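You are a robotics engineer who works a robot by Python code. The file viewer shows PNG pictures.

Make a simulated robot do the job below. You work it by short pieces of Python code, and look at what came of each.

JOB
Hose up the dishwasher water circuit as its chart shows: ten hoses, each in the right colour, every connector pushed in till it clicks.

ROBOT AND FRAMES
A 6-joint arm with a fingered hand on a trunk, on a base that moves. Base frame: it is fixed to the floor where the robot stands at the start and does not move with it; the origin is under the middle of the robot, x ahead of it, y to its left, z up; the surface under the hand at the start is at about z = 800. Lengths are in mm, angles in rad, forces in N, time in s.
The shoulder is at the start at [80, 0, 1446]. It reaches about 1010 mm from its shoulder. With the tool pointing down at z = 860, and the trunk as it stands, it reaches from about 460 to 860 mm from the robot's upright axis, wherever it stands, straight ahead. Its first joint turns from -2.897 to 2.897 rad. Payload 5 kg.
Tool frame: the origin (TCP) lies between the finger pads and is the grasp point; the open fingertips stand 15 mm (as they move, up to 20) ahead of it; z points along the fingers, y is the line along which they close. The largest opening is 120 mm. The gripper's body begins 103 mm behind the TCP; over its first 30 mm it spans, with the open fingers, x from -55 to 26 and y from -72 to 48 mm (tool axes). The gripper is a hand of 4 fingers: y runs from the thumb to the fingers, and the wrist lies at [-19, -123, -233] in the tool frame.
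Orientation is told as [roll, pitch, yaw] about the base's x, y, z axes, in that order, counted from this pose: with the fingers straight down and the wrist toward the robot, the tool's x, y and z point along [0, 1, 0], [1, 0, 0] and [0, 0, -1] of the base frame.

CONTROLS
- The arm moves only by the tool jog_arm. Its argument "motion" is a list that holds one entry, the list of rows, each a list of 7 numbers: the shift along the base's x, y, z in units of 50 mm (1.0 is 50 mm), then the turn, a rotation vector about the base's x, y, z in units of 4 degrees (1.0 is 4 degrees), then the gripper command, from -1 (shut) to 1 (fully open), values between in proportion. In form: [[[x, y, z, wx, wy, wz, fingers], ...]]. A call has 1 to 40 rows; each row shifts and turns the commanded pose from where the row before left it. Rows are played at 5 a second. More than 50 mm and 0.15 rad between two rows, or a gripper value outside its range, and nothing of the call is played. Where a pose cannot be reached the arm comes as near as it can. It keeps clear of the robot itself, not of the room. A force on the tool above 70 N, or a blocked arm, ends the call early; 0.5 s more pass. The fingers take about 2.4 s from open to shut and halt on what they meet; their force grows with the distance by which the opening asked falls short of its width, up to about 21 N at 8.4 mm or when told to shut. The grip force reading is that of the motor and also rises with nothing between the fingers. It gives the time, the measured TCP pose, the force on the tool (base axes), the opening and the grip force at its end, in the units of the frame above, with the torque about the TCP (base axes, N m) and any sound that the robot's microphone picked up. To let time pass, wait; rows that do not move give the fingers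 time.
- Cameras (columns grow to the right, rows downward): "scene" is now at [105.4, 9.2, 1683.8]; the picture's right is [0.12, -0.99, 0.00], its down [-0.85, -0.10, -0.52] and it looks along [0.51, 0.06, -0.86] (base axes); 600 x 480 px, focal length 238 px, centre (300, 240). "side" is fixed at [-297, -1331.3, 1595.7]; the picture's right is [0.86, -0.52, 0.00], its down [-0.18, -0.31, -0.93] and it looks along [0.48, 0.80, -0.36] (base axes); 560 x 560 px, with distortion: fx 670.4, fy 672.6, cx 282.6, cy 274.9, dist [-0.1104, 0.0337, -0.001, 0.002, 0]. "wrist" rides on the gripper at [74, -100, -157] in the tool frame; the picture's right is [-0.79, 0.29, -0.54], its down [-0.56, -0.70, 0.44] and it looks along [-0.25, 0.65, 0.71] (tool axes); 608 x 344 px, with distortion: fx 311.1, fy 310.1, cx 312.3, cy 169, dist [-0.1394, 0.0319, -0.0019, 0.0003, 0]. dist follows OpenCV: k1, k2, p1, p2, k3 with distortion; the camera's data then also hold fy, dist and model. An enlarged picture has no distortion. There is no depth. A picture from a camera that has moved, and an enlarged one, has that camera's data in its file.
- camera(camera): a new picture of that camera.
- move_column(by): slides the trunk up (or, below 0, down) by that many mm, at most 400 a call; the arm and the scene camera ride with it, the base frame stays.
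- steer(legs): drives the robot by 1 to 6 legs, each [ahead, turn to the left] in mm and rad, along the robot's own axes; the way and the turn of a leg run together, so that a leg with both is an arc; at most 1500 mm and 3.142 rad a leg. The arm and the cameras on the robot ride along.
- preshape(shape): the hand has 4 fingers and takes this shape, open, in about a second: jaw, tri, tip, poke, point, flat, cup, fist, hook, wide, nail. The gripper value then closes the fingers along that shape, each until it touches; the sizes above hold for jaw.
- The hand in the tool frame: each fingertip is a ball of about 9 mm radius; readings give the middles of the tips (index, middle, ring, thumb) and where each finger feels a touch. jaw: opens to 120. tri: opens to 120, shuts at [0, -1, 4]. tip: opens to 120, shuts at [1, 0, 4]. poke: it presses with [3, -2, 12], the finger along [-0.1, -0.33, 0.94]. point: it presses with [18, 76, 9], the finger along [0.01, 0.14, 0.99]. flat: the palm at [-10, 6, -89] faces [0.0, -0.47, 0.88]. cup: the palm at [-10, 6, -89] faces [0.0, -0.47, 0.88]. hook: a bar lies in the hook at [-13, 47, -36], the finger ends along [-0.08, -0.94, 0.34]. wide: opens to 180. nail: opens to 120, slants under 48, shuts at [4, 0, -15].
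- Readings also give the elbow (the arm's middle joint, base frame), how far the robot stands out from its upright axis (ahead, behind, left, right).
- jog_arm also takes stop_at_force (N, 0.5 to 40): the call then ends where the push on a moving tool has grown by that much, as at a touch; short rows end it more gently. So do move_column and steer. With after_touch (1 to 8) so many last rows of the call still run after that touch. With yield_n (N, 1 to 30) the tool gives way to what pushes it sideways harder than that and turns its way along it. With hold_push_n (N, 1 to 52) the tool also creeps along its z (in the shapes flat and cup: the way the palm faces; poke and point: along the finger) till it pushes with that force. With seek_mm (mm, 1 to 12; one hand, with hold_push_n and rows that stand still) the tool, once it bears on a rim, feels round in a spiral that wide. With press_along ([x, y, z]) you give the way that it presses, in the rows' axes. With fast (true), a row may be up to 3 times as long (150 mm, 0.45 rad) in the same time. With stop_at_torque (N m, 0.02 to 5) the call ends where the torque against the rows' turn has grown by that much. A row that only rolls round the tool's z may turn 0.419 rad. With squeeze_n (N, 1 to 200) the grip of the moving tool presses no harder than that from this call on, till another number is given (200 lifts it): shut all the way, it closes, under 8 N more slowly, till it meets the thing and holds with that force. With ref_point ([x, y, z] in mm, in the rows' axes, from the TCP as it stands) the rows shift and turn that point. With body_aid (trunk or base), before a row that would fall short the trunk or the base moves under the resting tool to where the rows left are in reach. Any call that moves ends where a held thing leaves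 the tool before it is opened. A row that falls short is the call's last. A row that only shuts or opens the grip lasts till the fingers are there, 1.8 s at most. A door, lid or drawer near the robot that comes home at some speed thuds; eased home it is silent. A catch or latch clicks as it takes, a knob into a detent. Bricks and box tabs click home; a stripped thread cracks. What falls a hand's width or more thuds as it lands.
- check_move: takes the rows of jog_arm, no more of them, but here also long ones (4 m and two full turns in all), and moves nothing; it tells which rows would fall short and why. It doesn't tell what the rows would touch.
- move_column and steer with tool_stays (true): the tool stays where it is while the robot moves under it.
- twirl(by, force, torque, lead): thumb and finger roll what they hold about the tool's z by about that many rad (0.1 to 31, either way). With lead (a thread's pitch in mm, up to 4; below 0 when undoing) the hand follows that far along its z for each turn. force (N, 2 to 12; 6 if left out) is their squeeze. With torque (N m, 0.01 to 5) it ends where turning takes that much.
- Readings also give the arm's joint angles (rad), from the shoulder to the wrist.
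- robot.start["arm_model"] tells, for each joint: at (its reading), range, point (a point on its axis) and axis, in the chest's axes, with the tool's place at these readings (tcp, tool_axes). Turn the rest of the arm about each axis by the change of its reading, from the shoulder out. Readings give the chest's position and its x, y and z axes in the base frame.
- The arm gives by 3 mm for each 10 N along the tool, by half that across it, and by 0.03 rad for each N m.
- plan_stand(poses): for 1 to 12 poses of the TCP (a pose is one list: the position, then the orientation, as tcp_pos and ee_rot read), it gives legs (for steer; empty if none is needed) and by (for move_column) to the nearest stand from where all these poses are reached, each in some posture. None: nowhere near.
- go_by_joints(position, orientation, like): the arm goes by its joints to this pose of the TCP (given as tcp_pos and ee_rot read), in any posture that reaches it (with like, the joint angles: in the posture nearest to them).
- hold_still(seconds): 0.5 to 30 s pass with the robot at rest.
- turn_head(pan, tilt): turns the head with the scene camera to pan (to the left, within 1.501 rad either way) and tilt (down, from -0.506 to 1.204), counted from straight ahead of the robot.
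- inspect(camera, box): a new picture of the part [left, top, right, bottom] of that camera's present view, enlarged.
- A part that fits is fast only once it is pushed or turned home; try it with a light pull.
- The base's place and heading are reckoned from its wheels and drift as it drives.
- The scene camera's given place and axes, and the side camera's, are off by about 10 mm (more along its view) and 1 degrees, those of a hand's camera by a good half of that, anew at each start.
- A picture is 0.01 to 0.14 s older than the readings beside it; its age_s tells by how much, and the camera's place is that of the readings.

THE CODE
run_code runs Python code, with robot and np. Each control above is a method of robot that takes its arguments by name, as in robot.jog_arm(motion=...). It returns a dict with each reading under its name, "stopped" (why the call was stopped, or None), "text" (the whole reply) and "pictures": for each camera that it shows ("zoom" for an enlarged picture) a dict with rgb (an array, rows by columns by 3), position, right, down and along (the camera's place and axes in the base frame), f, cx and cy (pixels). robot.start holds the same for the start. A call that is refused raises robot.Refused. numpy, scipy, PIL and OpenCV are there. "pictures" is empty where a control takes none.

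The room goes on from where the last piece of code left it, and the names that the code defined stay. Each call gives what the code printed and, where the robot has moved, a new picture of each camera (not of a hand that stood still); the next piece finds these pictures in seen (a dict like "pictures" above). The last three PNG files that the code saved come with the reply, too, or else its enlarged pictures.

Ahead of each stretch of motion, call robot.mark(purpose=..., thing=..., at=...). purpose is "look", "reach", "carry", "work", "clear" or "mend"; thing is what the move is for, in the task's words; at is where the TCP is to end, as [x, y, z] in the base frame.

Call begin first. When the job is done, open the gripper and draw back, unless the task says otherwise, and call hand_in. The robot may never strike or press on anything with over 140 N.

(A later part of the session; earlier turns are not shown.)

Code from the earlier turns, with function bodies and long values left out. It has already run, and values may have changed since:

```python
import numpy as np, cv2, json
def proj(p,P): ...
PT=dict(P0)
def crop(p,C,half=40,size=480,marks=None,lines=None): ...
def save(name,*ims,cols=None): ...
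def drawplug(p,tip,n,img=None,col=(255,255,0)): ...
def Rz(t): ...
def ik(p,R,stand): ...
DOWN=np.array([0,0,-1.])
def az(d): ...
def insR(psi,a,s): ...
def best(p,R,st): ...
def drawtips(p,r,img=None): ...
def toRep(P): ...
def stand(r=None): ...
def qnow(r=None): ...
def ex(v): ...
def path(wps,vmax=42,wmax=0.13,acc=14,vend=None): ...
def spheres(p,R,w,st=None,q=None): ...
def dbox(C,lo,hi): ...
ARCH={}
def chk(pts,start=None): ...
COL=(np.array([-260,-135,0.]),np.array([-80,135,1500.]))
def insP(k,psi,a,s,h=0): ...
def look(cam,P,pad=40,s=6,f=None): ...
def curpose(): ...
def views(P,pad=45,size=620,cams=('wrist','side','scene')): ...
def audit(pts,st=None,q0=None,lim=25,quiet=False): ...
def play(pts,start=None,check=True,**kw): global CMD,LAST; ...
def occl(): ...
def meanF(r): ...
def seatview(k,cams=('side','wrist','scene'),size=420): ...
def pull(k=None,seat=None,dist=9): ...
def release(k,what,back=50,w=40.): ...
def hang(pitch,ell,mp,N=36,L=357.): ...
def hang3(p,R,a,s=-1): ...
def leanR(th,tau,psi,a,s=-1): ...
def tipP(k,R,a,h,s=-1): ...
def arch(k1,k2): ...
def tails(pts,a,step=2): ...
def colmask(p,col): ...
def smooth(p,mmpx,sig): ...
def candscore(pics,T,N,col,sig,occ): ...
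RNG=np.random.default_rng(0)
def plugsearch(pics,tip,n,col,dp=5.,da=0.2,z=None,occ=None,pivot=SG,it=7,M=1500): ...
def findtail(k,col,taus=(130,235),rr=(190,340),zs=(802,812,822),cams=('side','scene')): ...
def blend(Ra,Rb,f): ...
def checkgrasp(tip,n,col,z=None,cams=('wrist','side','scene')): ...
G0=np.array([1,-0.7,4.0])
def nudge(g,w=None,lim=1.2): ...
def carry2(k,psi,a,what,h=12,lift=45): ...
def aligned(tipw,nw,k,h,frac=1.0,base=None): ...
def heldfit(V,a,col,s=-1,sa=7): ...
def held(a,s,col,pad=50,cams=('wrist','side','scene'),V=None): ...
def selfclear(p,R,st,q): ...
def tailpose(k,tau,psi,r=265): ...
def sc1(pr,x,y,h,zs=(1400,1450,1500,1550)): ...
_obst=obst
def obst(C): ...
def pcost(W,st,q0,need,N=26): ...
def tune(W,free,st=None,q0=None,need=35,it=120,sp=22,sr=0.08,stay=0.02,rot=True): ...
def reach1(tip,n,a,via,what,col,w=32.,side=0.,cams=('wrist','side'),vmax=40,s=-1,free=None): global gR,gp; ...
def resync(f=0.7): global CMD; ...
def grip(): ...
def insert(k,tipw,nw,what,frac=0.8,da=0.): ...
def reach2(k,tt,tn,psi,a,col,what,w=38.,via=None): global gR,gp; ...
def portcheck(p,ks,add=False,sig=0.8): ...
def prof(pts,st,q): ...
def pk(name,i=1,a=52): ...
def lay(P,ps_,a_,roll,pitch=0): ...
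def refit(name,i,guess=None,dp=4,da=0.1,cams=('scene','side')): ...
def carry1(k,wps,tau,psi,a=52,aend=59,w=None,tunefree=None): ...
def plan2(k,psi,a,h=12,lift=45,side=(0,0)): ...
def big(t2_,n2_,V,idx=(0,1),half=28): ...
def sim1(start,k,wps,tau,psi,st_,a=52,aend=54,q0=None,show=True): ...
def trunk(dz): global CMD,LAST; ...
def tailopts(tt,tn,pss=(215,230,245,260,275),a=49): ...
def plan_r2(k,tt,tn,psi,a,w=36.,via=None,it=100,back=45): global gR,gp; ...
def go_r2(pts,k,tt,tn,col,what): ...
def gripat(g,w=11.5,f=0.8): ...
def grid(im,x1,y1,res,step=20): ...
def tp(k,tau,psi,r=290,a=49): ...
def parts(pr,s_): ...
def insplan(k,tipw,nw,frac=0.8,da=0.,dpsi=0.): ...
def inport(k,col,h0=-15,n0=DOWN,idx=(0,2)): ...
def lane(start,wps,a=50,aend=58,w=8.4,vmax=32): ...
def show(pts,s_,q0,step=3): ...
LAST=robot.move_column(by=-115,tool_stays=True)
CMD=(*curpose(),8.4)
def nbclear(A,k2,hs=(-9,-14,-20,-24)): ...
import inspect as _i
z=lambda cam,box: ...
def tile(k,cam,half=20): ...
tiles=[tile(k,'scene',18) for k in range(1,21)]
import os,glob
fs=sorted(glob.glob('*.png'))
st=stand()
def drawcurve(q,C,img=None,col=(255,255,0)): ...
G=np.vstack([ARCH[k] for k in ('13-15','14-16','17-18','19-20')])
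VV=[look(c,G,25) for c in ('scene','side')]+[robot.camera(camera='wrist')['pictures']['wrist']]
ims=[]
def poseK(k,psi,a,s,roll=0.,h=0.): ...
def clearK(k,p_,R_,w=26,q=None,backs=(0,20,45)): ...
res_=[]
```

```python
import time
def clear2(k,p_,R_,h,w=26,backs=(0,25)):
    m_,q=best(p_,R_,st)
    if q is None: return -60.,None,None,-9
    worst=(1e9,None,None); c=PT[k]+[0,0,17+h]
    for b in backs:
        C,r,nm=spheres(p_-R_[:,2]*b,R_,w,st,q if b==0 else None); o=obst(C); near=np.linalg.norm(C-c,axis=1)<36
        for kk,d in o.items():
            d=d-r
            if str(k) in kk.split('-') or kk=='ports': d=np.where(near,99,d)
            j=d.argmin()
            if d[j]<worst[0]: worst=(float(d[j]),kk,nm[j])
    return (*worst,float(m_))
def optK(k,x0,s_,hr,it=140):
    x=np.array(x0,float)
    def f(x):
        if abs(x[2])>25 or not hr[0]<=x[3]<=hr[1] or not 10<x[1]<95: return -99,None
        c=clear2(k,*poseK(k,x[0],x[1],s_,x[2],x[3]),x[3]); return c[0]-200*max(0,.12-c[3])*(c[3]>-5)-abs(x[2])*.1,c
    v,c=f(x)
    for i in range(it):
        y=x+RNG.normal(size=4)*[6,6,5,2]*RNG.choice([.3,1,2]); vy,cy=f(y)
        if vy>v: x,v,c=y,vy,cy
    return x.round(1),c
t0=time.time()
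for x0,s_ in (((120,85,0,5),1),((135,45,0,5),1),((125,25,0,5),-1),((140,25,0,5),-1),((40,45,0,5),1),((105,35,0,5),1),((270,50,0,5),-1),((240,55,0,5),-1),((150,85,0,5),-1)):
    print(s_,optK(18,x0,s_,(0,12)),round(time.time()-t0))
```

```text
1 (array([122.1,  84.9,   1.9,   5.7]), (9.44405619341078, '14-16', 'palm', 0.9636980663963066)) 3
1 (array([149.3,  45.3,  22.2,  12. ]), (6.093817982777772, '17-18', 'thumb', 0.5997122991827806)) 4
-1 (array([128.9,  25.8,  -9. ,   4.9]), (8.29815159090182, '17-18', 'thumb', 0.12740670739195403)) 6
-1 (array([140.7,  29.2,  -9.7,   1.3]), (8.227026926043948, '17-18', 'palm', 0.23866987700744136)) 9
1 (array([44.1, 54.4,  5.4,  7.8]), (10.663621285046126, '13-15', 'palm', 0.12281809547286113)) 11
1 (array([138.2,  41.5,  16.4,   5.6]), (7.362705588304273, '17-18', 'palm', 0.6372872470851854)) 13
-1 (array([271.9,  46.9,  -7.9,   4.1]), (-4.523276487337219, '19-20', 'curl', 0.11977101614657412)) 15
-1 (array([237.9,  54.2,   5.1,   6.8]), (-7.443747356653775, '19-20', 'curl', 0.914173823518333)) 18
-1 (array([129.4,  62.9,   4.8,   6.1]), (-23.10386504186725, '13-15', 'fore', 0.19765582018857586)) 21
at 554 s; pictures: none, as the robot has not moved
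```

```python
def detail(k,p_,R_,h,w=26,b=0):
    m_,q=best(p_-R_[:,2]*b,R_,st); C,r,nm=spheres(p_-R_[:,2]*b,R_,w,st,q); o=obst(C); near=np.linalg.norm(C-(PT[k]+[0,0,17+h]),axis=1)<36; out={}
    for kk,d in o.items():
        d=d-r
        if str(k) in kk.split('-') or kk=='ports': d=np.where(near,99,d)
        if d.min()<30: out[kk]=(round(float(d.min())),nm[d.argmin()])
    return round(float(m_),2),None if q is None else q.round(2).tolist(),out
for s_,ps_,a_,ro in ((-1,140,29,-10),(-1,140,29,-4),(-1,135,27,-4),(-1,145,29,-4),(-1,145,32,-4),(-1,150,30,0),(-1,140,25,0),(1,138,41,16),(1,135,42,5),(1,135,38,5)):
    p_,R_=poseK(18,ps_,a_,s_,ro,2)
    print(s_,ps_,a_,ro,detail(18,p_,R_,2),'|',detail(18,p_,R_,2,b=40)[::2],'|',detail(18,p_,R_,2,b=100)[::2])
print(qnow().round(2), robot.start['arm_model'])
```

```text
-1 140 29 -10 (0.23, [-0.38, 0.61, 1.32, -0.67, -1.78, 2.14], {'blk18': (28, 'index'), '13-15': (13, 'wrist'), '14-16': (19, 'palm'), '17-18': (10, 'thumb'), '19-20': (29, 'index')}) | (0.13, {'14-16': (5, 'palm'), '17-18': (-2, 'palm')}) | (-0.01, {'14-16': (18, 'palm'), '17-18': (-2, 'index')})
-1 140 29 -4 (0.23, [-0.41, 0.64, 1.25, -0.76, -1.78, 2.14], {'blk18': (30, 'index'), '13-15': (-3, 'wrist'), '14-16': (22, 'palm'), '17-18': (12, 'palm'), '19-20': (28, 'index')}) | (0.13, {'13-15': (14, 'palm'), '14-16': (8, 'palm'), '17-18': (4, 'palm')}) | (-0.01, {'14-16': (15, 'palm'), '17-18': (6, 'index')})
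-1 135 27 -4 (0.17, [-0.41, 0.69, 1.15, -0.75, -1.83, 2.21], {'blk18': (30, 'index'), '13-15': (-3, 'palm'), '14-16': (25, 'palm'), '17-18': (9, 'palm')}) | (0.07, {'13-15': (14, 'palm'), '14-16': (12, 'palm'), '17-18': (5, 'palm')}) | (-0.06, {'14-16': (17, 'palm'), '17-18': (10, 'index')})
-1 145 29 -4 (0.27, [-0.4, 0.6, 1.31, -0.75, -1.74, 2.05], {'blk18': (30, 'index'), '13-15': (2, 'wrist'), '14-16': (20, 'fore'), '17-18': (11, 'palm'), '19-20': (26, 'index')}) | (0.17, {'13-15': (21, 'palm'), '14-16': (11, 'palm'), '17-18': (-1, 'palm')}) | (0.04, {'14-16': (20, 'palm'), '17-18': (-1, 'index')})
-1 145 32 -4 (0.3, [-0.41, 0.57, 1.34, -0.77, -1.71, 2.09], {'blk18': (30, 'index'), '13-15': (-4, 'wrist'), '14-16': (19, 'palm'), '17-18': (12, 'thumb'), '19-20': (27, 'index')}) | (0.2, {'13-15': (17, 'palm'), '14-16': (3, 'palm'), '17-18': (4, 'palm')}) | (0.07, {'14-16': (11, 'palm'), '17-18': (4, 'index')})
-1 150 30 0 (0.32, [-0.42, 0.56, 1.35, -0.8, -1.68, 1.98], {'13-15': (-7, 'wrist'), '14-16': (19, 'fore'), '17-18': (11, 'palm'), '19-20': (24, 'index')}) | (0.23, {'13-15': (16, 'palm'), '14-16': (10, 'palm'), '17-18': (-1, 'palm')}) | (0.1, {'14-16': (19, 'palm'), '17-18': (0, 'index')})
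-1 140 25 0 (0.19, [-0.42, 0.69, 1.14, -0.79, -1.82, 2.1], {'13-15': (-5, 'palm'), '14-16': (27, 'fore'), '17-18': (4, 'palm'), '19-20': (28, 'index')}) | (0.09, {'13-15': (13, 'palm'), '14-16': (19, 'palm'), '17-18': (-1, 'palm')}) | (-0.03, {'14-16': (28, 'palm'), '17-18': (4, 'index')})
1 138 41 16 (0.64, [-0.15, 0.44, 1.63, 0.21, -1.36, -1.52], {'blk18': (26, 'index'), '13-15': (18, 'palm'), '14-16': (6, 'cam'), '17-18': (7, 'palm'), '19-20': (29, 'thumb')}) | (0.55, {'13-15': (10, 'curl'), '14-16': (14, 'palm'), '17-18': (10, 'thumb')}) | (0.4, {'13-15': (-2, 'palm'), '14-16': (23, 'thumb')})
1 135 42 5 (0.76, [-0.1, 0.38, 1.67, 0.35, -1.24, -1.47], {'13-15': (28, 'palm'), '14-16': (6, 'palm'), '17-18': (-1, 'palm'), '19-20': (29, 'thumb')}) | (0.67, {'13-15': (23, 'index'), '14-16': (3, 'palm'), '17-18': (14, 'thumb')}) | (0.52, {'13-15': (17, 'index'), '14-16': (10, 'thumb')})
1 135 38 5 (0.7, [-0.09, 0.42, 1.63, 0.36, -1.31, -1.43], {'13-15': (29, 'palm'), '14-16': (16, 'cam'), '17-18': (-8, 'palm'), '19-20': (29, 'thumb')}) | (0.6, {'13-15': (24, 'index'), '14-16': (16, 'palm'), '17-18': (12, 'thumb')}) | (0.45, {'13-15': (19, 'index'), '14-16': (23, 'thumb')})
[ 0.76  0.49  1.78  0.83 -1.71  0.15] {'at': [-1.0177, 0.63565, 0.0, 1.55073, -0.54978, -1.77535, 0.78906], 'range': [[-2.86234, 2.86234], [-1.15192, 2.16421], [0.0, 0.0], [0.03491, 2.56563], [-2.86234, 2.86234], [-2.00713, 2.00713], [-3.00197, 3.00197]], 'point': [[79.9, -0.3, 103.1], [79.9, -0.3, -1.9], [118.0, 61.5, -100.2], [223.2, 232.0, -306.5], [281.6, 326.5, -275.3], [380.7, 487.1, -141.8], [422.8, 487.1, -197.7]], 'axis': [[0.0001, 0.0002, -1.0], [0.8509, -0.5253, 0.0], [0.0, 0.0, 0.0], [0.8509, -0.5253, 0.0], [0.4288, 0.6946, 0.5776], [0.567, -0.7047, 0.4265], [0.6015, 0.0006, -0.7989]], 'slides':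 [False, False, False, False, False, False, False], 'tcp': [503.6, 506.7, -374.8], 'tool_axes': [[-0.0002, 1.0, 0.0006], [1.0, 0.0002, -0.0004], [-0.0004, 0.0006, -1.0]]}
at 554 s; pictures: none, as the robot has not moved
```

```python
def clear3(k,p_,R_,h,w=24):
    m_,q=best(p_,R_,st)
    if q is None: return -60.,None,None,-9
    worst=(1e9,None,None); c=PT[k]+[0,0,17+h]
    for b,up in ((0,0),(22,4),(45,20)):
        C,r,nm=spheres(p_-R_[:,2]*b+[0,0,up],R_,w,st,q if b==0 else None); o=obst(C); near=np.linalg.norm(C-c,axis=1)<36
        for kk,d in o.items():
            d=d-r
            if str(k) in kk.split('-') or kk=='ports': d=np.where(near,99,d)+4
            j=d.argmin()
            if d[j]<worst[0]: worst=(float(d[j]),kk,nm[j])
    return (*worst,float(m_))
def optK3(k,x0,s_,hr,it=170,rl=8):
    x=np.array(x0,float)
    def f(x):
        if abs(x[2])>rl or not hr[0]<=x[3]<=hr[1] or not 10<x[1]<100: return -99,None
        c=clear3(k,*poseK(k,x[0],x[1],s_,x[2],x[3]),x[3]); return c[0]-200*max(0,.2-c[3])*(c[3]>-5)-abs(x[2])*.2,c
    v,c=f(x)
    for i in range(it):
        y=x+RNG.normal(size=4)*[6,6,3,1]*RNG.choice([.3,1,2]); y[3]=np.clip(y[3],*hr); y[2]=np.clip(y[2],-rl,rl); vy,cy=f(y)
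        if vy>v: x,v,c=y,vy,cy
    return x.round(1),c
for hr in ((4,7),(24,26)):
    print(hr)
    for x0,s_ in (((120,85,0),1),((130,60,0),1),((135,42,0),1),((140,30,0),-1),((140,45,0),-1),((110,45,0),1),((240,55,0),-1)):
        print(s_,optK3(18,(*x0,hr[0]),s_,hr))
```

```text
(4, 7)
1 (array([123.1,  89.9,  -6. ,   6.7]), (1.9413699738290973, '14-16', 'palm', 0.9466564329819289))
1 (array([134.5,  43.2,   3.3,   4.8]), (3.4572652905593078, '17-18', 'curl', 0.7965937521678037))
1 (array([134.3,  41.8,   8. ,   4. ]), (5.816796566492826, '17-18', 'curl', 0.7325742840744132))
-1 (array([136.3,  29.8,  -8. ,   5.6]), (3.6733932737835815, '13-15', 'palm', 0.20316215585139497))
-1 (array([136.4,  30.1,  -8. ,   7. ]), (3.9762100501461717, '13-15', 'palm', 0.20349469916480167))
1 (array([135.2,  42.7,   8. ,   4. ]), (6.408883109317209, '17-18', 'curl', 0.7423396943975118))
-1 (array([2.286e+02, 5.620e+01, 1.000e-01, 4.300e+00]), (-12.351070272818937, '19-20', 'index', 0.9845032560675224))
(24, 26)
1 (array([126.2,  92.1,   5.3,  25.7]), (2.2159466538614936, '14-16', 'palm', 0.9506345318363527))
1 (array([134.5,  45.9,   8. ,  25.9]), (10.26823840952196, '17-18', 'curl', 0.7444073273930236))
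1 (array([135.5,  46.1,   8. ,  24.9]), (10.123211325118532, '17-18', 'curl', 0.7457655195646447))
-1 (array([145.6,  38.2,  -4.2,  24. ]), (2.6485203581950927, '13-15', 'wrist', 0.3340389646772517))
-1 (array([142.4,  36.6,  -5.5,  25.5]), (3.59265732327556, '13-15', 'wrist', 0.2827649957212053))
1 (array([133.8,  45.8,   8. ,  25.6]), (10.328747311100532, '17-18', 'curl', 0.74805200906139))
-1 (array([226.5,  67.9,  -1.5,  24.3]), (-12.412250757809572, '19-20', 'index', 1.051117727428646))
at 554 s; pictures: none, as the robot has not moved
```

```python
gp,gR=poseK(18,135,42.5,1,7,4)
print(detail(18,gp,gR,4,w=28))
def rowclear(p_,R_,w,q):
    C,r,nm=spheres(p_,R_,w,st,q); o=obst(C); o['column']=dbox((C-[st[0],st[1],0])@Rz(st[2]),*COL)-35
    return {k:d-r for k,d in o.items()},nm
def costW(W,q0,need=14):
    pts=path(W,vmax=30,wmax=.13); q=q0; c=len(pts)*1.5
    for p_,R_,w in pts:
        s=ik(p_,R_,st)
        if not s: c+=500; continue
        qq,m=min(s,key=lambda x:np.abs(x[0]-q)[3:].sum()); c+=2000*max(0,.2-m)**2+300*max(0,np.abs(qq-q).max()-.25); q=qq
        o,nm=rowclear(p_,R_,w,q); far=np.linalg.norm(p_-gp); nd=need+min(far,200)*.08
        for k,d in o.items(): c+=.15*max(0,(nd+(25 if k in('chart','wall') else 0))-d.min())**2
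    return c
Wd=[CMD,(np.array([660,-250,1130.]),blend(CMD[1],gR,.5),70.),(gp+[-62,45,175],gR,34.),(gp-gR[:,2]*80+[0,0,25],gR,30.),(gp-gR[:,2]*32+[0,0,4],gR,28.),(gp,gR,28.)]
q0=qnow(); c=costW(Wd,q0); t0=time.time(); print(c)
it=0
while time.time()-t0<75:
    it+=1; X=list(Wd); i=1+it%4; f=RNG.choice([.3,1,2])*(1,1.5,1,.6,.3)[i]
    X[i]=(X[i][0]+RNG.normal(size=3)*12*f,ex(RNG.normal(size=3)*.07*f)@X[i][1],X[i][2]); cx=costW(X,q0)
    if cx<c: c,Wd=cx,X
print(it,c,[np.round(w[0]).tolist() for w in Wd])
ptsG=path(Wd,vmax=30,wmax=.13,vend=3); show(ptsG,st,q0,2)
q=q0
for i,(p_,R_,w) in enumerate(ptsG):
    q=min(ik(p_,R_,st),key=lambda x:np.abs(x[0]-q)[3:].sum())[0]; o,nm=rowclear(p_,R_,w,q)
    print(i,p_.round(),round(w),q.round(2),{k:(round(float(d.min())),nm[d.argmin()]) for k,d in o.items() if d.min()<25})
```

```text
(0.75, [-0.11, 0.38, 1.67, 0.31, -1.26, -1.47], {'ports': (28, 'index'), '13-15': (25, 'palm'), '14-16': (7, 'palm'), '17-18': (1, 'curl'), '19-20': (28, 'thumb')})
330.9083734418961
232 84.62440838346402 [[575.0, -370.0, 1040.0], [665.0, -208.0, 1142.0], [827.0, -68.0, 1065.0], [826.0, -96.0, 1009.0], [844.0, -118.0, 948.0], [861.0, -134.0, 918.0]]
rows 28 min margin 0.23 at 7 max dq 0.11 q end [-0.11  0.38  1.67  0.31 -1.26 -1.47]
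{'blk18': (31.8, 'index', 27), 'ports': (13.6, 'index', 27), '13-15': (17.0, 'palm', 22), '14-16': (6.8, 'palm', 27), '17-18': (1.4, 'curl', 27), '19-20': (28.5, 'thumb', 27)}
[([577.0, -364.0], (0.28, 80, -1.72)), ([593.0, -327.0], (0.26, 80, -1.74)), ([615.0, -284.0], (0.25, 80, -1.76)), ([643.0, -239.0], (0.23, 80, -1.78)), ([678.0, -193.0], (0.23, 80, -1.77)), ([720.0, -153.0], (0.25, 80, -1.73)), ([763.0, -117.0], (0.32, 80, -1.67)), ([800.0, -88.0], (0.37, 80, -1.64)), ([825.0, -69.0], (0.37, 80, -1.64)), ([826.0, -83.0], (0.35, 80, -1.66)), ([828.0, -104.0], (0.42, 80, -1.58)), ([841.0, -116.0], (0.53, 80, -1.48)), ([852.0, -126.0], (0.64, 80, -1.37)), ([859.0, -132.0], (0.73, 80, -1.28))]
0 [ 577. -364. 1046.] 118 [ 0.75  0.49  1.81  0.81 -1.72  0.16] {}
1 [ 584. -348. 1060.] 113 [ 0.72  0.47  1.89  0.8  -1.73  0.15] {}
2 [ 593. -327. 1078.] 106 [ 0.68  0.46  1.99  0.78 -1.74  0.13] {}
3 [ 604. -306. 1095.] 100 [ 0.64  0.45  2.08  0.75 -1.75  0.1 ] {}
4 [ 615. -284. 1111.] 93 [ 0.59  0.44  2.16  0.72 -1.76  0.07] {}
5 [ 628. -262. 1125.] 86 [ 0.53  0.44  2.23  0.69 -1.77  0.02] {}
6 [ 643. -239. 1136.] 79 [ 0.46  0.44  2.28  0.64 -1.78 -0.04] {}
7 [ 659. -215. 1141.] 72 [ 0.39  0.44  2.32  0.59 -1.78 -0.12] {}
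8 [ 678. -193. 1141.] 66 [ 0.3   0.43  2.33  0.54 -1.77 -0.21] {}
9 [ 698. -172. 1138.] 61 [ 0.22  0.43  2.33  0.5  -1.75 -0.31] {}
10 [ 720. -153. 1134.] 57 [ 0.15  0.43  2.31  0.46 -1.73 -0.41] {}
11 [ 742. -134. 1127.] 53 [ 0.08  0.43  2.28  0.43 -1.7  -0.51] {}
12 [ 763. -117. 1120.] 49 [ 0.02  0.44  2.24  0.41 -1.67 -0.62] {}
13 [ 782. -101. 1111.] 45 [-0.03  0.44  2.2   0.39 -1.65 -0.73] {}
14 [ 800.  -88. 1101.] 42 [-0.08  0.45  2.15  0.38 -1.64 -0.84] {}
15 [ 815.  -77. 1090.] 39 [-0.12  0.46  2.1   0.36 -1.63 -0.95] {}
16 [ 825.  -69. 1076.] 36 [-0.16  0.47  2.06  0.33 -1.64 -1.07] {}
17 [ 827.  -70. 1058.] 33 [-0.18  0.47  2.02  0.29 -1.65 -1.18] {}
18 [ 826.  -83. 1034.] 31 [-0.18  0.46  1.97  0.25 -1.66 -1.29] {}
19 [ 826.  -95. 1011.] 30 [-0.18  0.45  1.92  0.22 -1.64 -1.35] {'13-15': (25, 'index')}
20 [ 828. -104.  989.] 29 [-0.17  0.43  1.88  0.21 -1.58 -1.38] {'13-15': (21, 'index')}
21 [ 834. -110.  970.] 28 [-0.17  0.43  1.83  0.19 -1.53 -1.39] {'13-15': (18, 'palm'), '17-18': (22, 'thumb')}
22 [ 841. -116.  955.] 28 [-0.17  0.42  1.78  0.19 -1.48 -1.39] {'13-15': (17, 'palm'), '14-16': (19, 'palm'), '17-18': (17, 'thumb')}
23 [ 846. -121.  942.] 28 [-0.16  0.42  1.74  0.2  -1.43 -1.4 ] {'13-15': (17, 'palm'), '14-16': (16, 'palm'), '17-18': (12, 'index')}
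24 [ 852. -126.  932.] 28 [-0.15  0.41  1.71  0.23 -1.37 -1.42] {'ports': (25, 'index'), '13-15': (20, 'palm'), '14-16': (13, 'palm'), '17-18': (9, 'index')}
25 [ 856. -130.  925.] 28 [-0.13  0.39  1.69  0.27 -1.32 -1.44] {'ports': (19, 'index'), '13-15': (22, 'palm'), '14-16': (10, 'palm'), '17-18': (7, 'palm')}
26 [ 859. -132.  921.] 28 [-0.12  0.39  1.68  0.3  -1.28 -1.46] {'ports': (15, 'index'), '13-15': (24, 'palm'), '14-16': (8, 'palm'), '17-18': (3, 'curl')}
27 [ 861. -134.  918.] 28 [-0.11  0.38  1.67  0.31 -1.26 -1.47] {'ports': (14, 'index'), '14-16': (7, 'palm'), '17-18': (1, 'curl')}
at 554 s; pictures: none, as the robot has not moved
```

```python
chk(ptsG)
robot.mark(purpose='mend',thing='red hose connector in port 18: press home again and pull-check',at=toRep(gp).round().tolist())
play(ptsG[:22]); resync()
p,R=curpose(); Vv=views(PT[18]+[-15,10,50],90); ims=[]
for v in Vv:
    q=crop(v,PT[18]+[-15,10,50],90,520); ims.append(drawtips(q,LAST,drawplug(q,PT[18]-[0,0,18.3],DOWN)))
save('a.png',*ims)
```

```text
every row is in reach
fingertips at the last pose, as now bent (base frame): [[901.0, -91.0, 909.0], [832.0, -114.0, 968.0], [837.0, -122.0, 991.0], [803.0, -186.0, 926.0]]
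t 561.1 tcp [ 835.2 -110.2  972.2] F [0.2, 0.6, -0.5] M [0.0, 0.03, -0.01] w 30.0 gf 0.1 stopped None
   fingertips: [[1.0, 22.6, 4.4], [-10.6, -3.9, -56.0], [-32.7, -7.6, -64.3], [0.0, -24.5, 3.0]]
   joints allow a turn about the tool's z of: [3.491, -0.873]
   err [ 0.5 -0.3  1.7] [0.003 0.002 0.006]
at 561 s; pictures: scene, wrist, side, a.png
```

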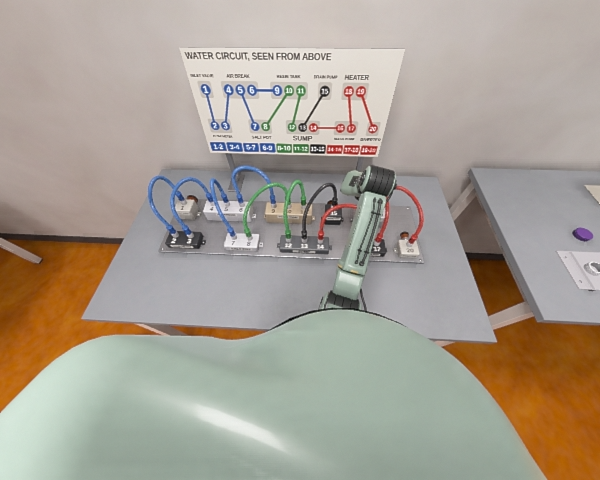

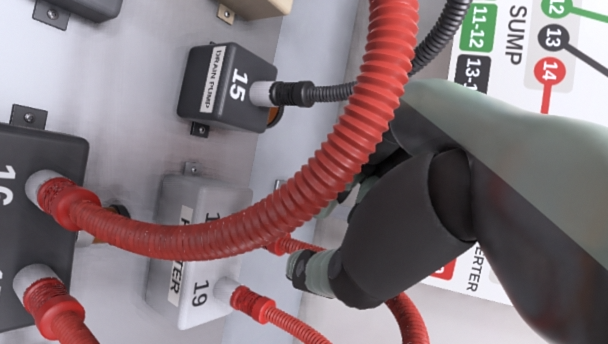

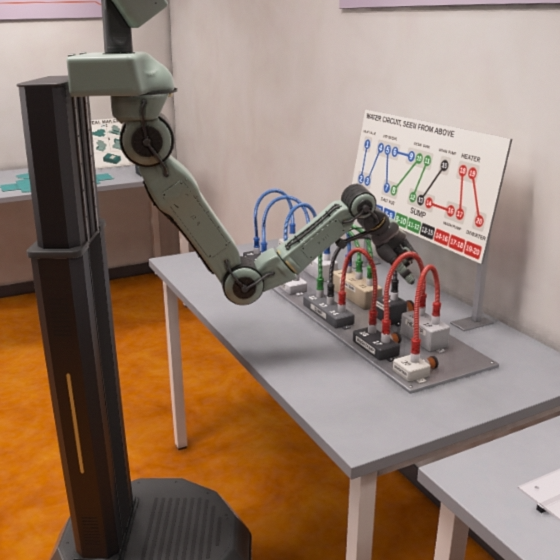

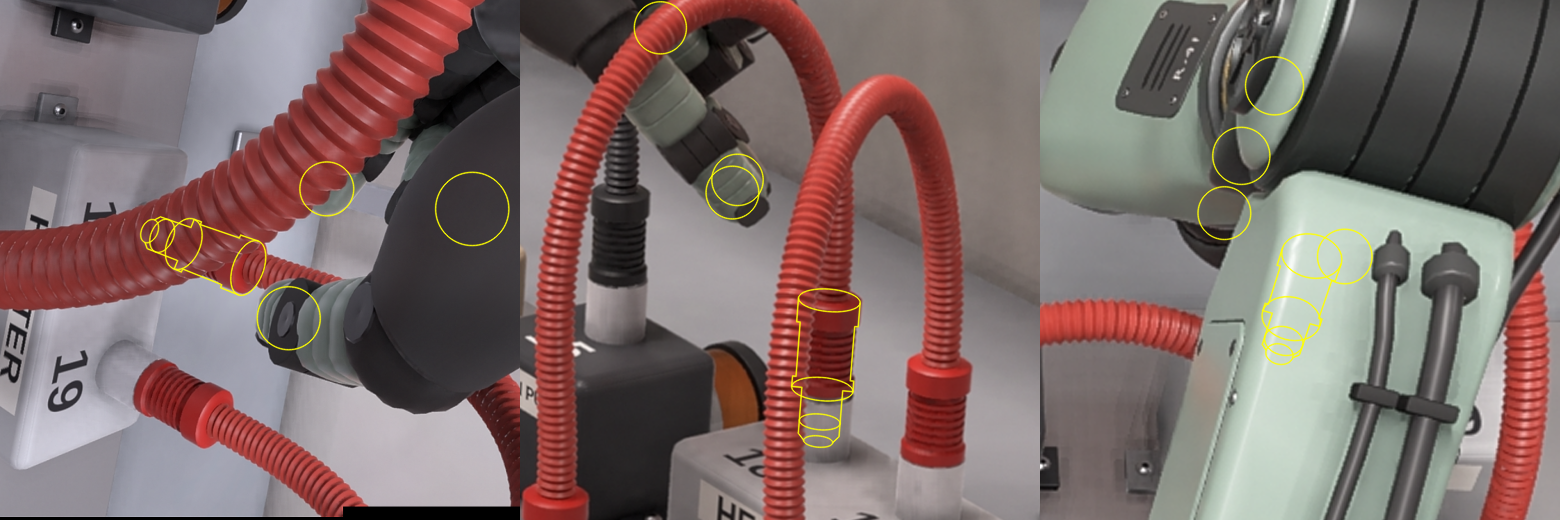

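```python
pts=path([CMD]+Wd[4:],vmax=12,wmax=.08,acc=6,vend=3); audit(pts,lim=25)
play(pts+[pts[-1]],stop_at_force=4); resync()
p,R=curpose(); print('plug axis point in tool',(R.T@(PT[18]+[0,0,21]-p)).round(1))
c=PT[18]+[0,0,15]; Vv=views(c,45,cams=('wrist','side')); ims=[]
for v in Vv:
    q=crop(v,c,42,520); ims+= [q['rgb'],drawtips(q,LAST,drawplug(q,PT[18]-[0,0,18.3],DOWN))]
save('a.png',*ims,cols=2)
```

```text
rows 8 min margin 0.48 at 0 max dq 0.06 q end [-0.11  0.38  1.67  0.31 -1.26 -1.47]
{'ports': (13.6, 'index', 7), '13-15': (16.9, 'palm', 2), '14-16': (6.8, 'palm', 7), '17-18': (1.4, 'curl', 7)}
t 564.2 tcp [ 861.3 -132.5  918.1] F [0.5, 0.6, 0.1] M [-0.01, 0.0, 0.0] w 30.1 gf 0.1 stopped None
   fingertips: [[1.0, 22.6, 4.4], [-10.6, -3.9, -56.0], [-33.2, -7.9, -66.8], [0.0, -24.5, 3.0]]
   joints allow a turn about the tool's z of: [3.84, -1.92]
   err [ 0.2  0.6 -0.6] [ 0.002 -0.003 -0.   ]
plug axis point in tool [ 0.5 -1.3  3.8]
at 564 s; pictures: scene, wrist, side, a.png
```

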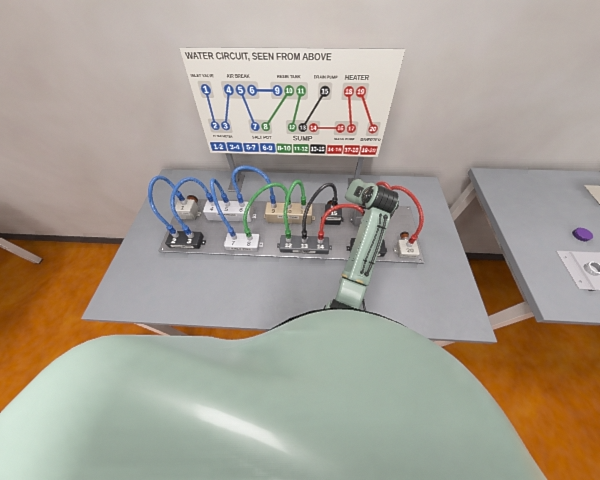

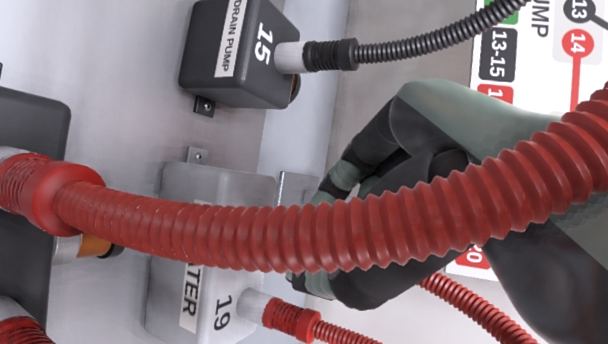

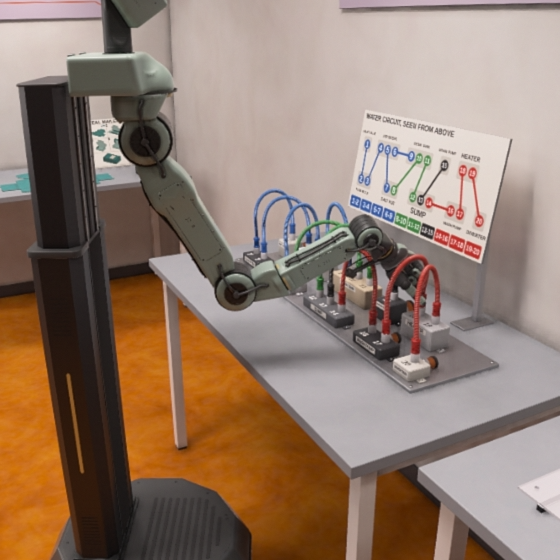

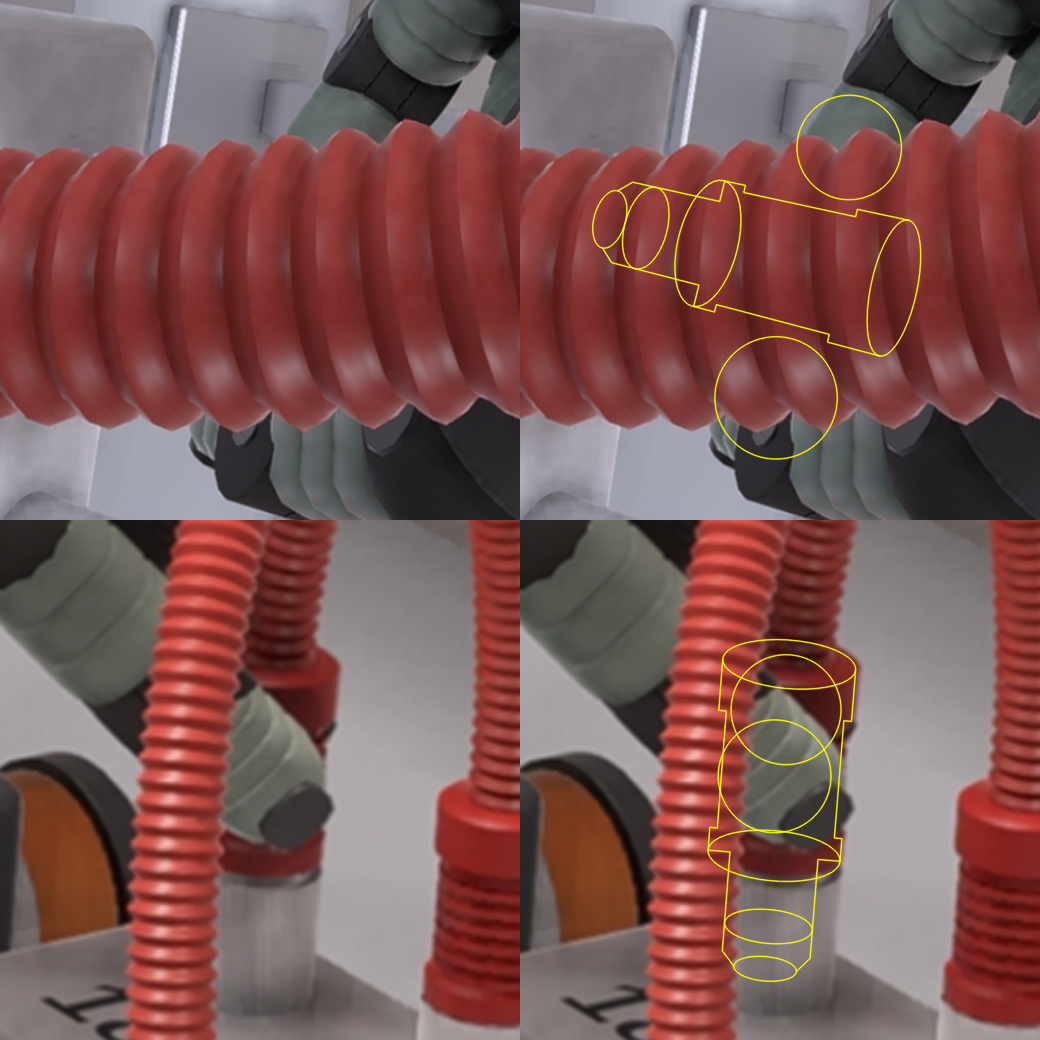

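```python
def gapshot(k,cam='side',half=20):
    c=PT[k]+[0,0,3]; return crop(views(c,30,cams=(cam,))[0],c,half,400)['rgb'].copy()
g0=gapshot(18)
robot.mark(purpose='work',thing='red hose connector in port 18: press home',at=toRep(CMD[0]-[0,0,3]).round().tolist())
c_=CMD[0]+CMD[1]@np.array([0,-.5,0])
play([(c_,CMD[1],11.5)]*2,check=False); resync()
z0=curpose()[0][2]
play([(CMD[0]-[0,0,1.5*(i+1)],CMD[1],0.) for i in range(10)],check=False,stop_at_force=16)
print(LAST['text']); print('sank',z0-curpose()[0][2])
g1=gapshot(18); save('a.png',g0,g1)
```

```text
t 565.7 tcp [ 861.3 -132.5  917.7] F [-0.3, 0.4, 0.4] M [0.01, -0.03, 0.01] w 17.0 gf 10.0 stopped None
   fingertips: [[1.6, 16.9, 5.2], [-10.9, -4.9, -64.4], [-33.2, -8.6, -73.1], [-0.1, -18.5, 3.5]]
   touch: [[1.9, 10.3, 5.2], -, -, [-2.5, -12.6, 1.0]]
   joints allow a turn about the tool's z of: [3.84, -1.92]
   err [ 0.4  0.6 -0.6] [ 0.002 -0.001  0.   ]
t 568.2 tcp [ 863.9 -132.4  917.7] F [-1.3, 2.2, 2.5] M [0.14, -0.11, -0.04] w 15.2 gf 21.3 stopped stopped in row 10: the force on the tool changed by as much as was asked; the commanded pose now lies on the row's line, as far along as the tool got
   fingertips: [[7.0, 14.5, 4.5], [-10.7, -1.6, -70.3], [-32.8, -5.0, -77.5], [0.6, -16.9, 3.3]]
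   touch: [[6.7, 10.0, 6.3], -, -, [-0.9, -9.7, 2.2]]
   joints allow a turn about the tool's z of: [3.84, -1.92]
   stopped in row 10: the force on the tool changed by as much as was asked; the commanded pose now lies on the row's line, as far along as the tool got
time_s: 568.2
tcp_pos: [854.4, -135.8, 917.7]
ee_rot: [-0.758, 0.1, 0.773]
ft_force: [-1.3, 2.2, 2.5]
moment: [0.14, -0.11, -0.04]
gripper_width: 15.2
grip_force: 21.3
shape: tip
fingertips: [[7.0, 14.5, 4.5], [-10.7, -1.6, -70.3], [-32.8, -5.0, -77.5], [0.6, -16.9, 3.3]]
touch: [[6.7, 10.0, 6.3], -, -, [-0.9, -9.7, 2.2]]
joint angles: [-0.11, 0.372, 0.0, 1.665, 0.332, -1.218, -1.478]
elbow: [386.6, 29.1, 991.0]
joints allow a turn about the tool's z of: [3.84, -1.92]
trunk travel left (down, up): [-635.0, 205.0]
robot x, y, heading: [148.8, 148.2, -0.536]
stands out: [773.0, 296.0, 338.0, 338.0]
chest position: [149.0, 147.5, 1359.0]
chest axes: [[0.858, -0.5137, 0.0006], [0.5137, 0.858, -0.0001], [-0.0004, 0.0004, 1.0]]
head pan, tilt: [0.497, 1.0]
stopped in row 10: the force on the tool changed by as much as was asked; the commanded pose now lies on the row's line, as far along as the tool got
sank 0.36693321638688303
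at 568 s; pictures: scene, wrist, side, a.png
```

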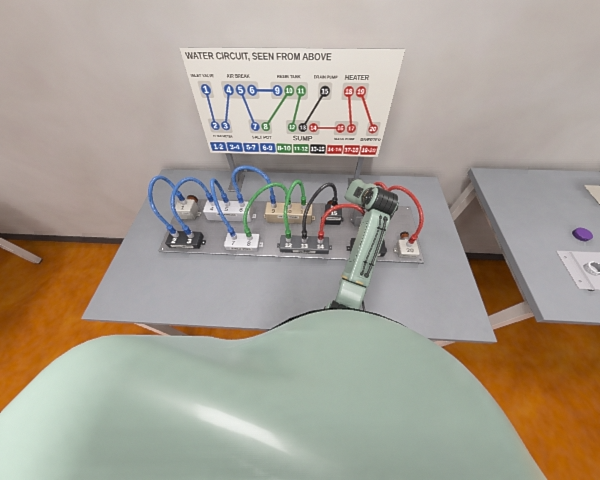

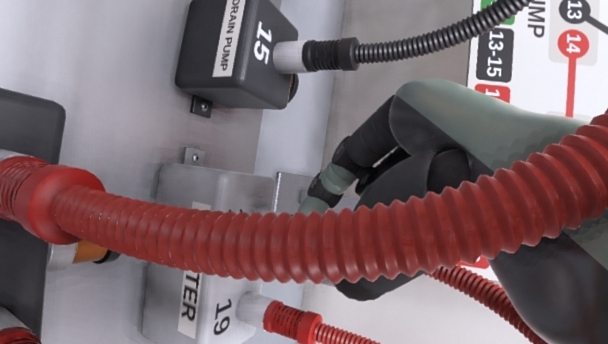

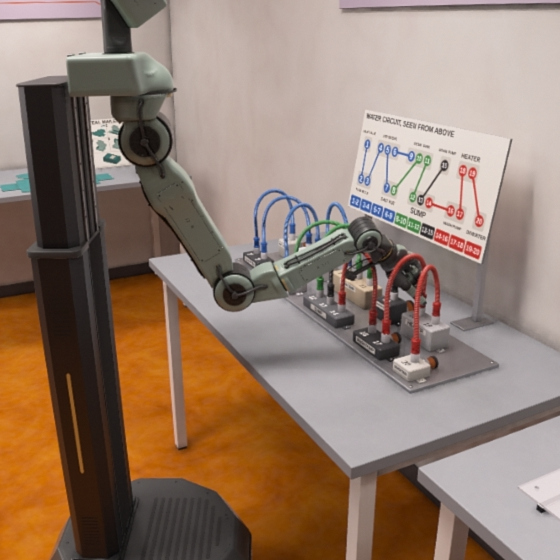

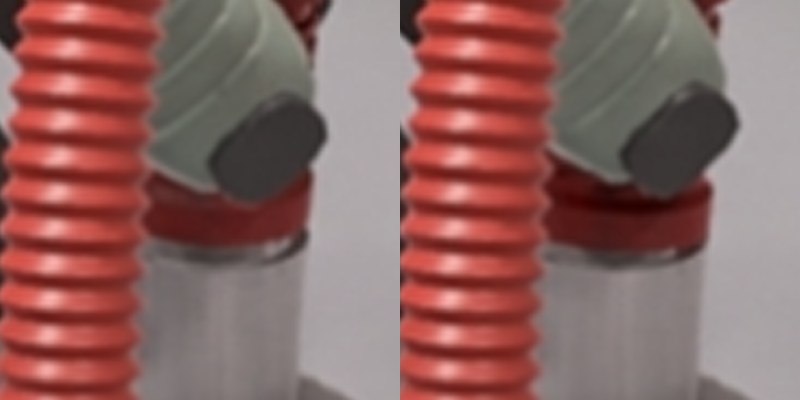

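```python
robot.mark(purpose='work',thing='red hose connector in port 18: light pull',at=toRep(CMD[0]+[0,0,4]).round().tolist())
z0=curpose()[0][2]
pts=[(CMD[0]+[0,0,1.5*(i+1)],CMD[1],0.) for i in range(8)]
play(pts+[pts[-1]],check=False,stop_at_force=10)
print(LAST['ft_force'],LAST['moment'],'rise',curpose()[0][2]-z0)
g2=gapshot(18); save('a.png',g0,g1,g2)
```

```text
t 569.9 tcp [ 865.1 -132.9  918.2] F [-3.5, 1.8, -6.1] M [0.12, -0.1, -0.02] w 14.3 gf 20.9 stopped stopped in row 6: the force on the tool changed by as much as was asked; the commanded pose now lies on the row's line, as far along as the tool got
   fingertips: [[7.0, 14.5, 4.5], [-10.7, -1.6, -70.3], [-32.8, -5.0, -77.5], [2.0, -17.2, 3.1]]
   touch: [[5.5, 11.1, 6.2], -, -, [0.1, -11.3, 2.0]]
   joints allow a turn about the tool's z of: [3.84, -1.92]
   stopped in row 6: the force on the tool changed by as much as was asked; the commanded pose now lies on the row's line, as far along as the tool got
[-3.5, 1.8, -6.1] [0.12, -0.1, -0.02] rise 1.2930903105960851
at 570 s; pictures: scene, wrist, side, a.png
```

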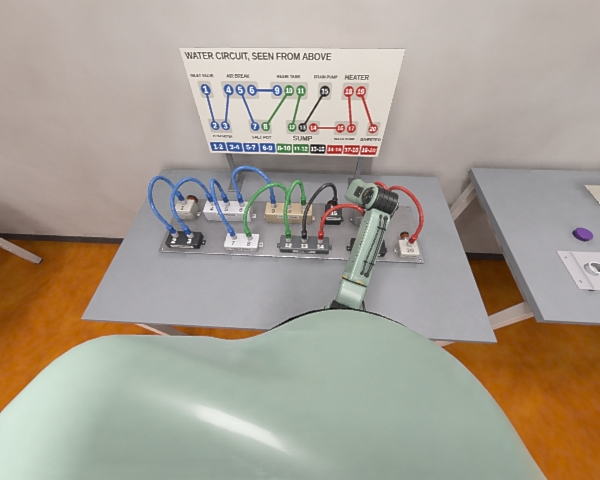

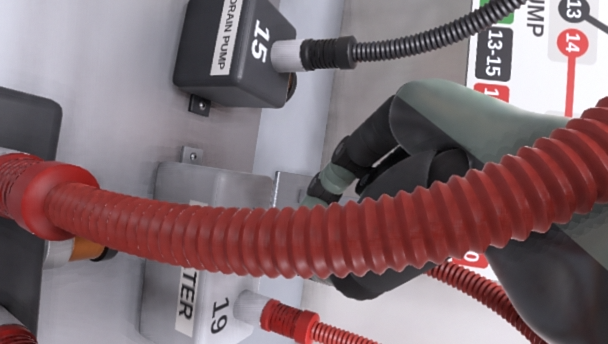

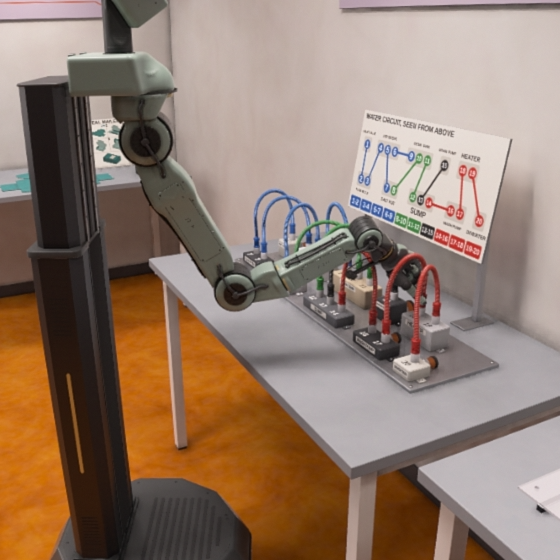

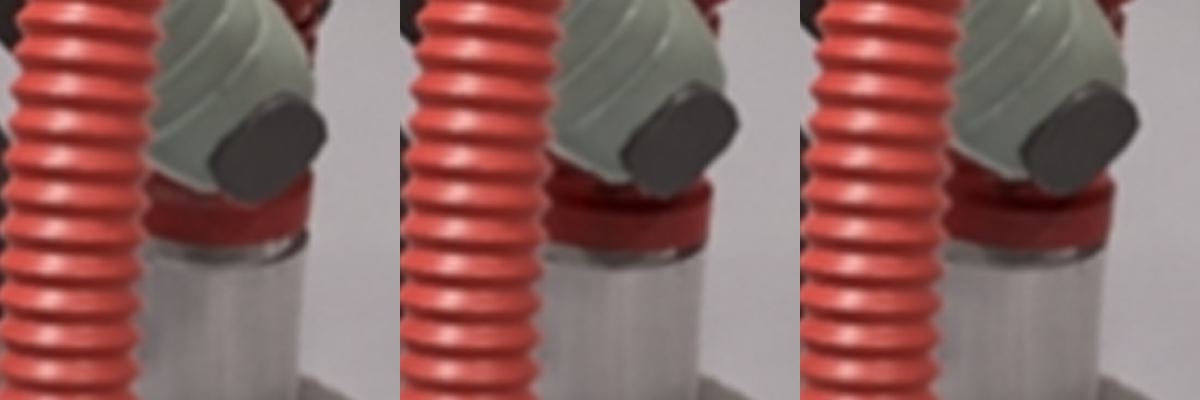

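```python
endp=np.array([640,-200,1150.]); endR=Wd[1][1]
robot.mark(purpose='clear',thing='red hose at port 18',at=toRep(endp).round().tolist())
play([(CMD[0],CMD[1],28.)],check=False); resync()
Wb=[CMD,Wd[4],Wd[3],Wd[2],(np.array([745,-135,1132.]),ptsG[11][1],75.),(endp,ptsG[7][1],120.)]
pts=path(Wb,vmax=26,wmax=.12,acc=6,vend=6); show(pts,st,qnow(),3)
q=qnow(); worst=[]
for p_,R_,w in pts:
    q=min(ik(p_,R_,st),key=lambda x:np.abs(x[0]-q)[3:].sum())[0]; o,nm=rowclear(p_,R_,w,q); worst.append(round(min(float(d.min()) for d in o.values())))
print(worst); assert min(worst[4:])>8
play(pts+[pts[-1]]*3)
```

```text
t 571.6 tcp [ 862.6 -133.   919.5] F [-0.5, 0.3, 1.7] M [0.01, -0.04, 0.02] w 28.8 gf 0.0 stopped None
   mean force: [-2.09, 0.71, -2.07]
   fingertips: [[1.2, 24.1, 4.2], [-12.3, -5.4, -55.8], [-33.7, -9.6, -63.8], [0.0, -24.4, 3.8]]
   joints allow a turn about the tool's z of: [3.84, -1.92]
   err [-1.4  0.4  1.3] [-0.001 -0.003  0.   ]
rows 22 min margin 0.17 at 21 max dq 0.11 q end [ 0.4   0.43  2.39  0.62 -1.84 -0.09]
{'blk18': (35.6, 'index', 0), 'ports': (17.5, 'index', 0), '13-15': (17.3, 'palm', 3), '14-16': (6.7, 'palm', 0), '17-18': (3.8, 'curl', 0), '19-20': (30.4, 'thumb', 0)}
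[([861.0, -132.0], (0.75, 80, -1.26)), ([839.0, -114.0], (0.51, 80, -1.49)), ([826.0, -87.0], (0.35, 80, -1.65)), ([821.0, -73.0], (0.37, 80, -1.64)), ([781.0, -107.0], (0.34, 80, -1.67)), ([727.0, -148.0], (0.26, 80, -1.72)), ([667.0, -185.0], (0.19, 80, -1.8)), ([640.0, -200.0], (0.17, 80, -1.84))]
[4, 6, 11, 17, 20, 24, 26, 34, 43, 43, 41, 42, 47, 57, 70, 70, 70, 70, 70, 70, 70, 70]
t 576.8 tcp [ 639.9 -199.  1149. ] F [0.2, 0.3, -0.7] M [-0.03, -0.03, -0.01] w 112.9 gf 0.0 stopped None
   mean force: [-0.12, -0.22, 0.1]
   fingertips: [[-0.5, 65.8, 3.6], [-11.9, -3.8, -56.3], [-32.4, -7.7, -64.3], [-0.5, -67.7, 3.4]]
   joints allow a turn about the tool's z of: [0.698, -0.873]
   err [ 0.2  0.5 -1.3] [-0.     0.006  0.007]
at 577 s; pictures: scene, wrist, side
```

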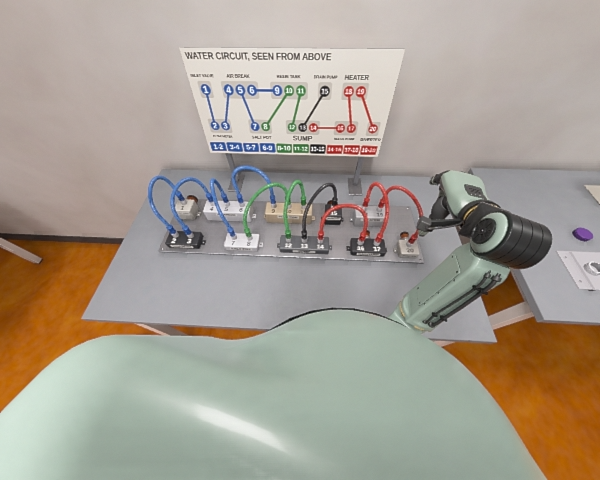

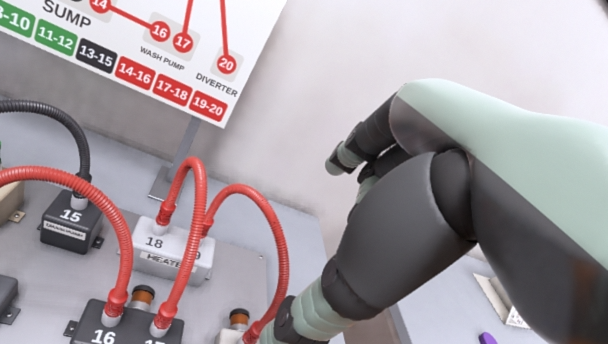

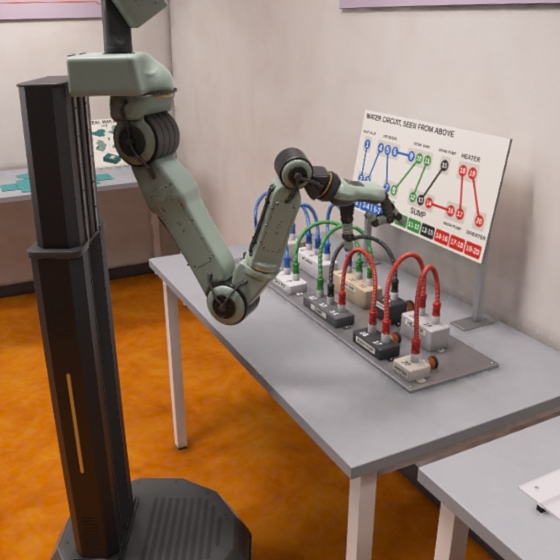

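```python
L=z('scene',[140,160,260,265]); M=z('scene',[225,160,350,265]); Rr=z('scene',[310,165,435,268]); S=z('side',[270,230,460,390])
save('a.png',L,M,Rr,S,cols=2)
save('b.png',*[tile(k,'side') for k in (7,8,12,13,14,15,16,17,18,19,20,11)],cols=6)
p,R=curpose(); C,r,nm=spheres(p,R,120,st,qnow()); o=obst(C); print(sorted((round(float((d-r).min())),k) for k,d in o.items())[:4])
```

```text
[(129, '19-20'), (136, '17-18'), (155, 'table'), (187, '14-16')]
at 582 s; pictures: a.png, b.png
```

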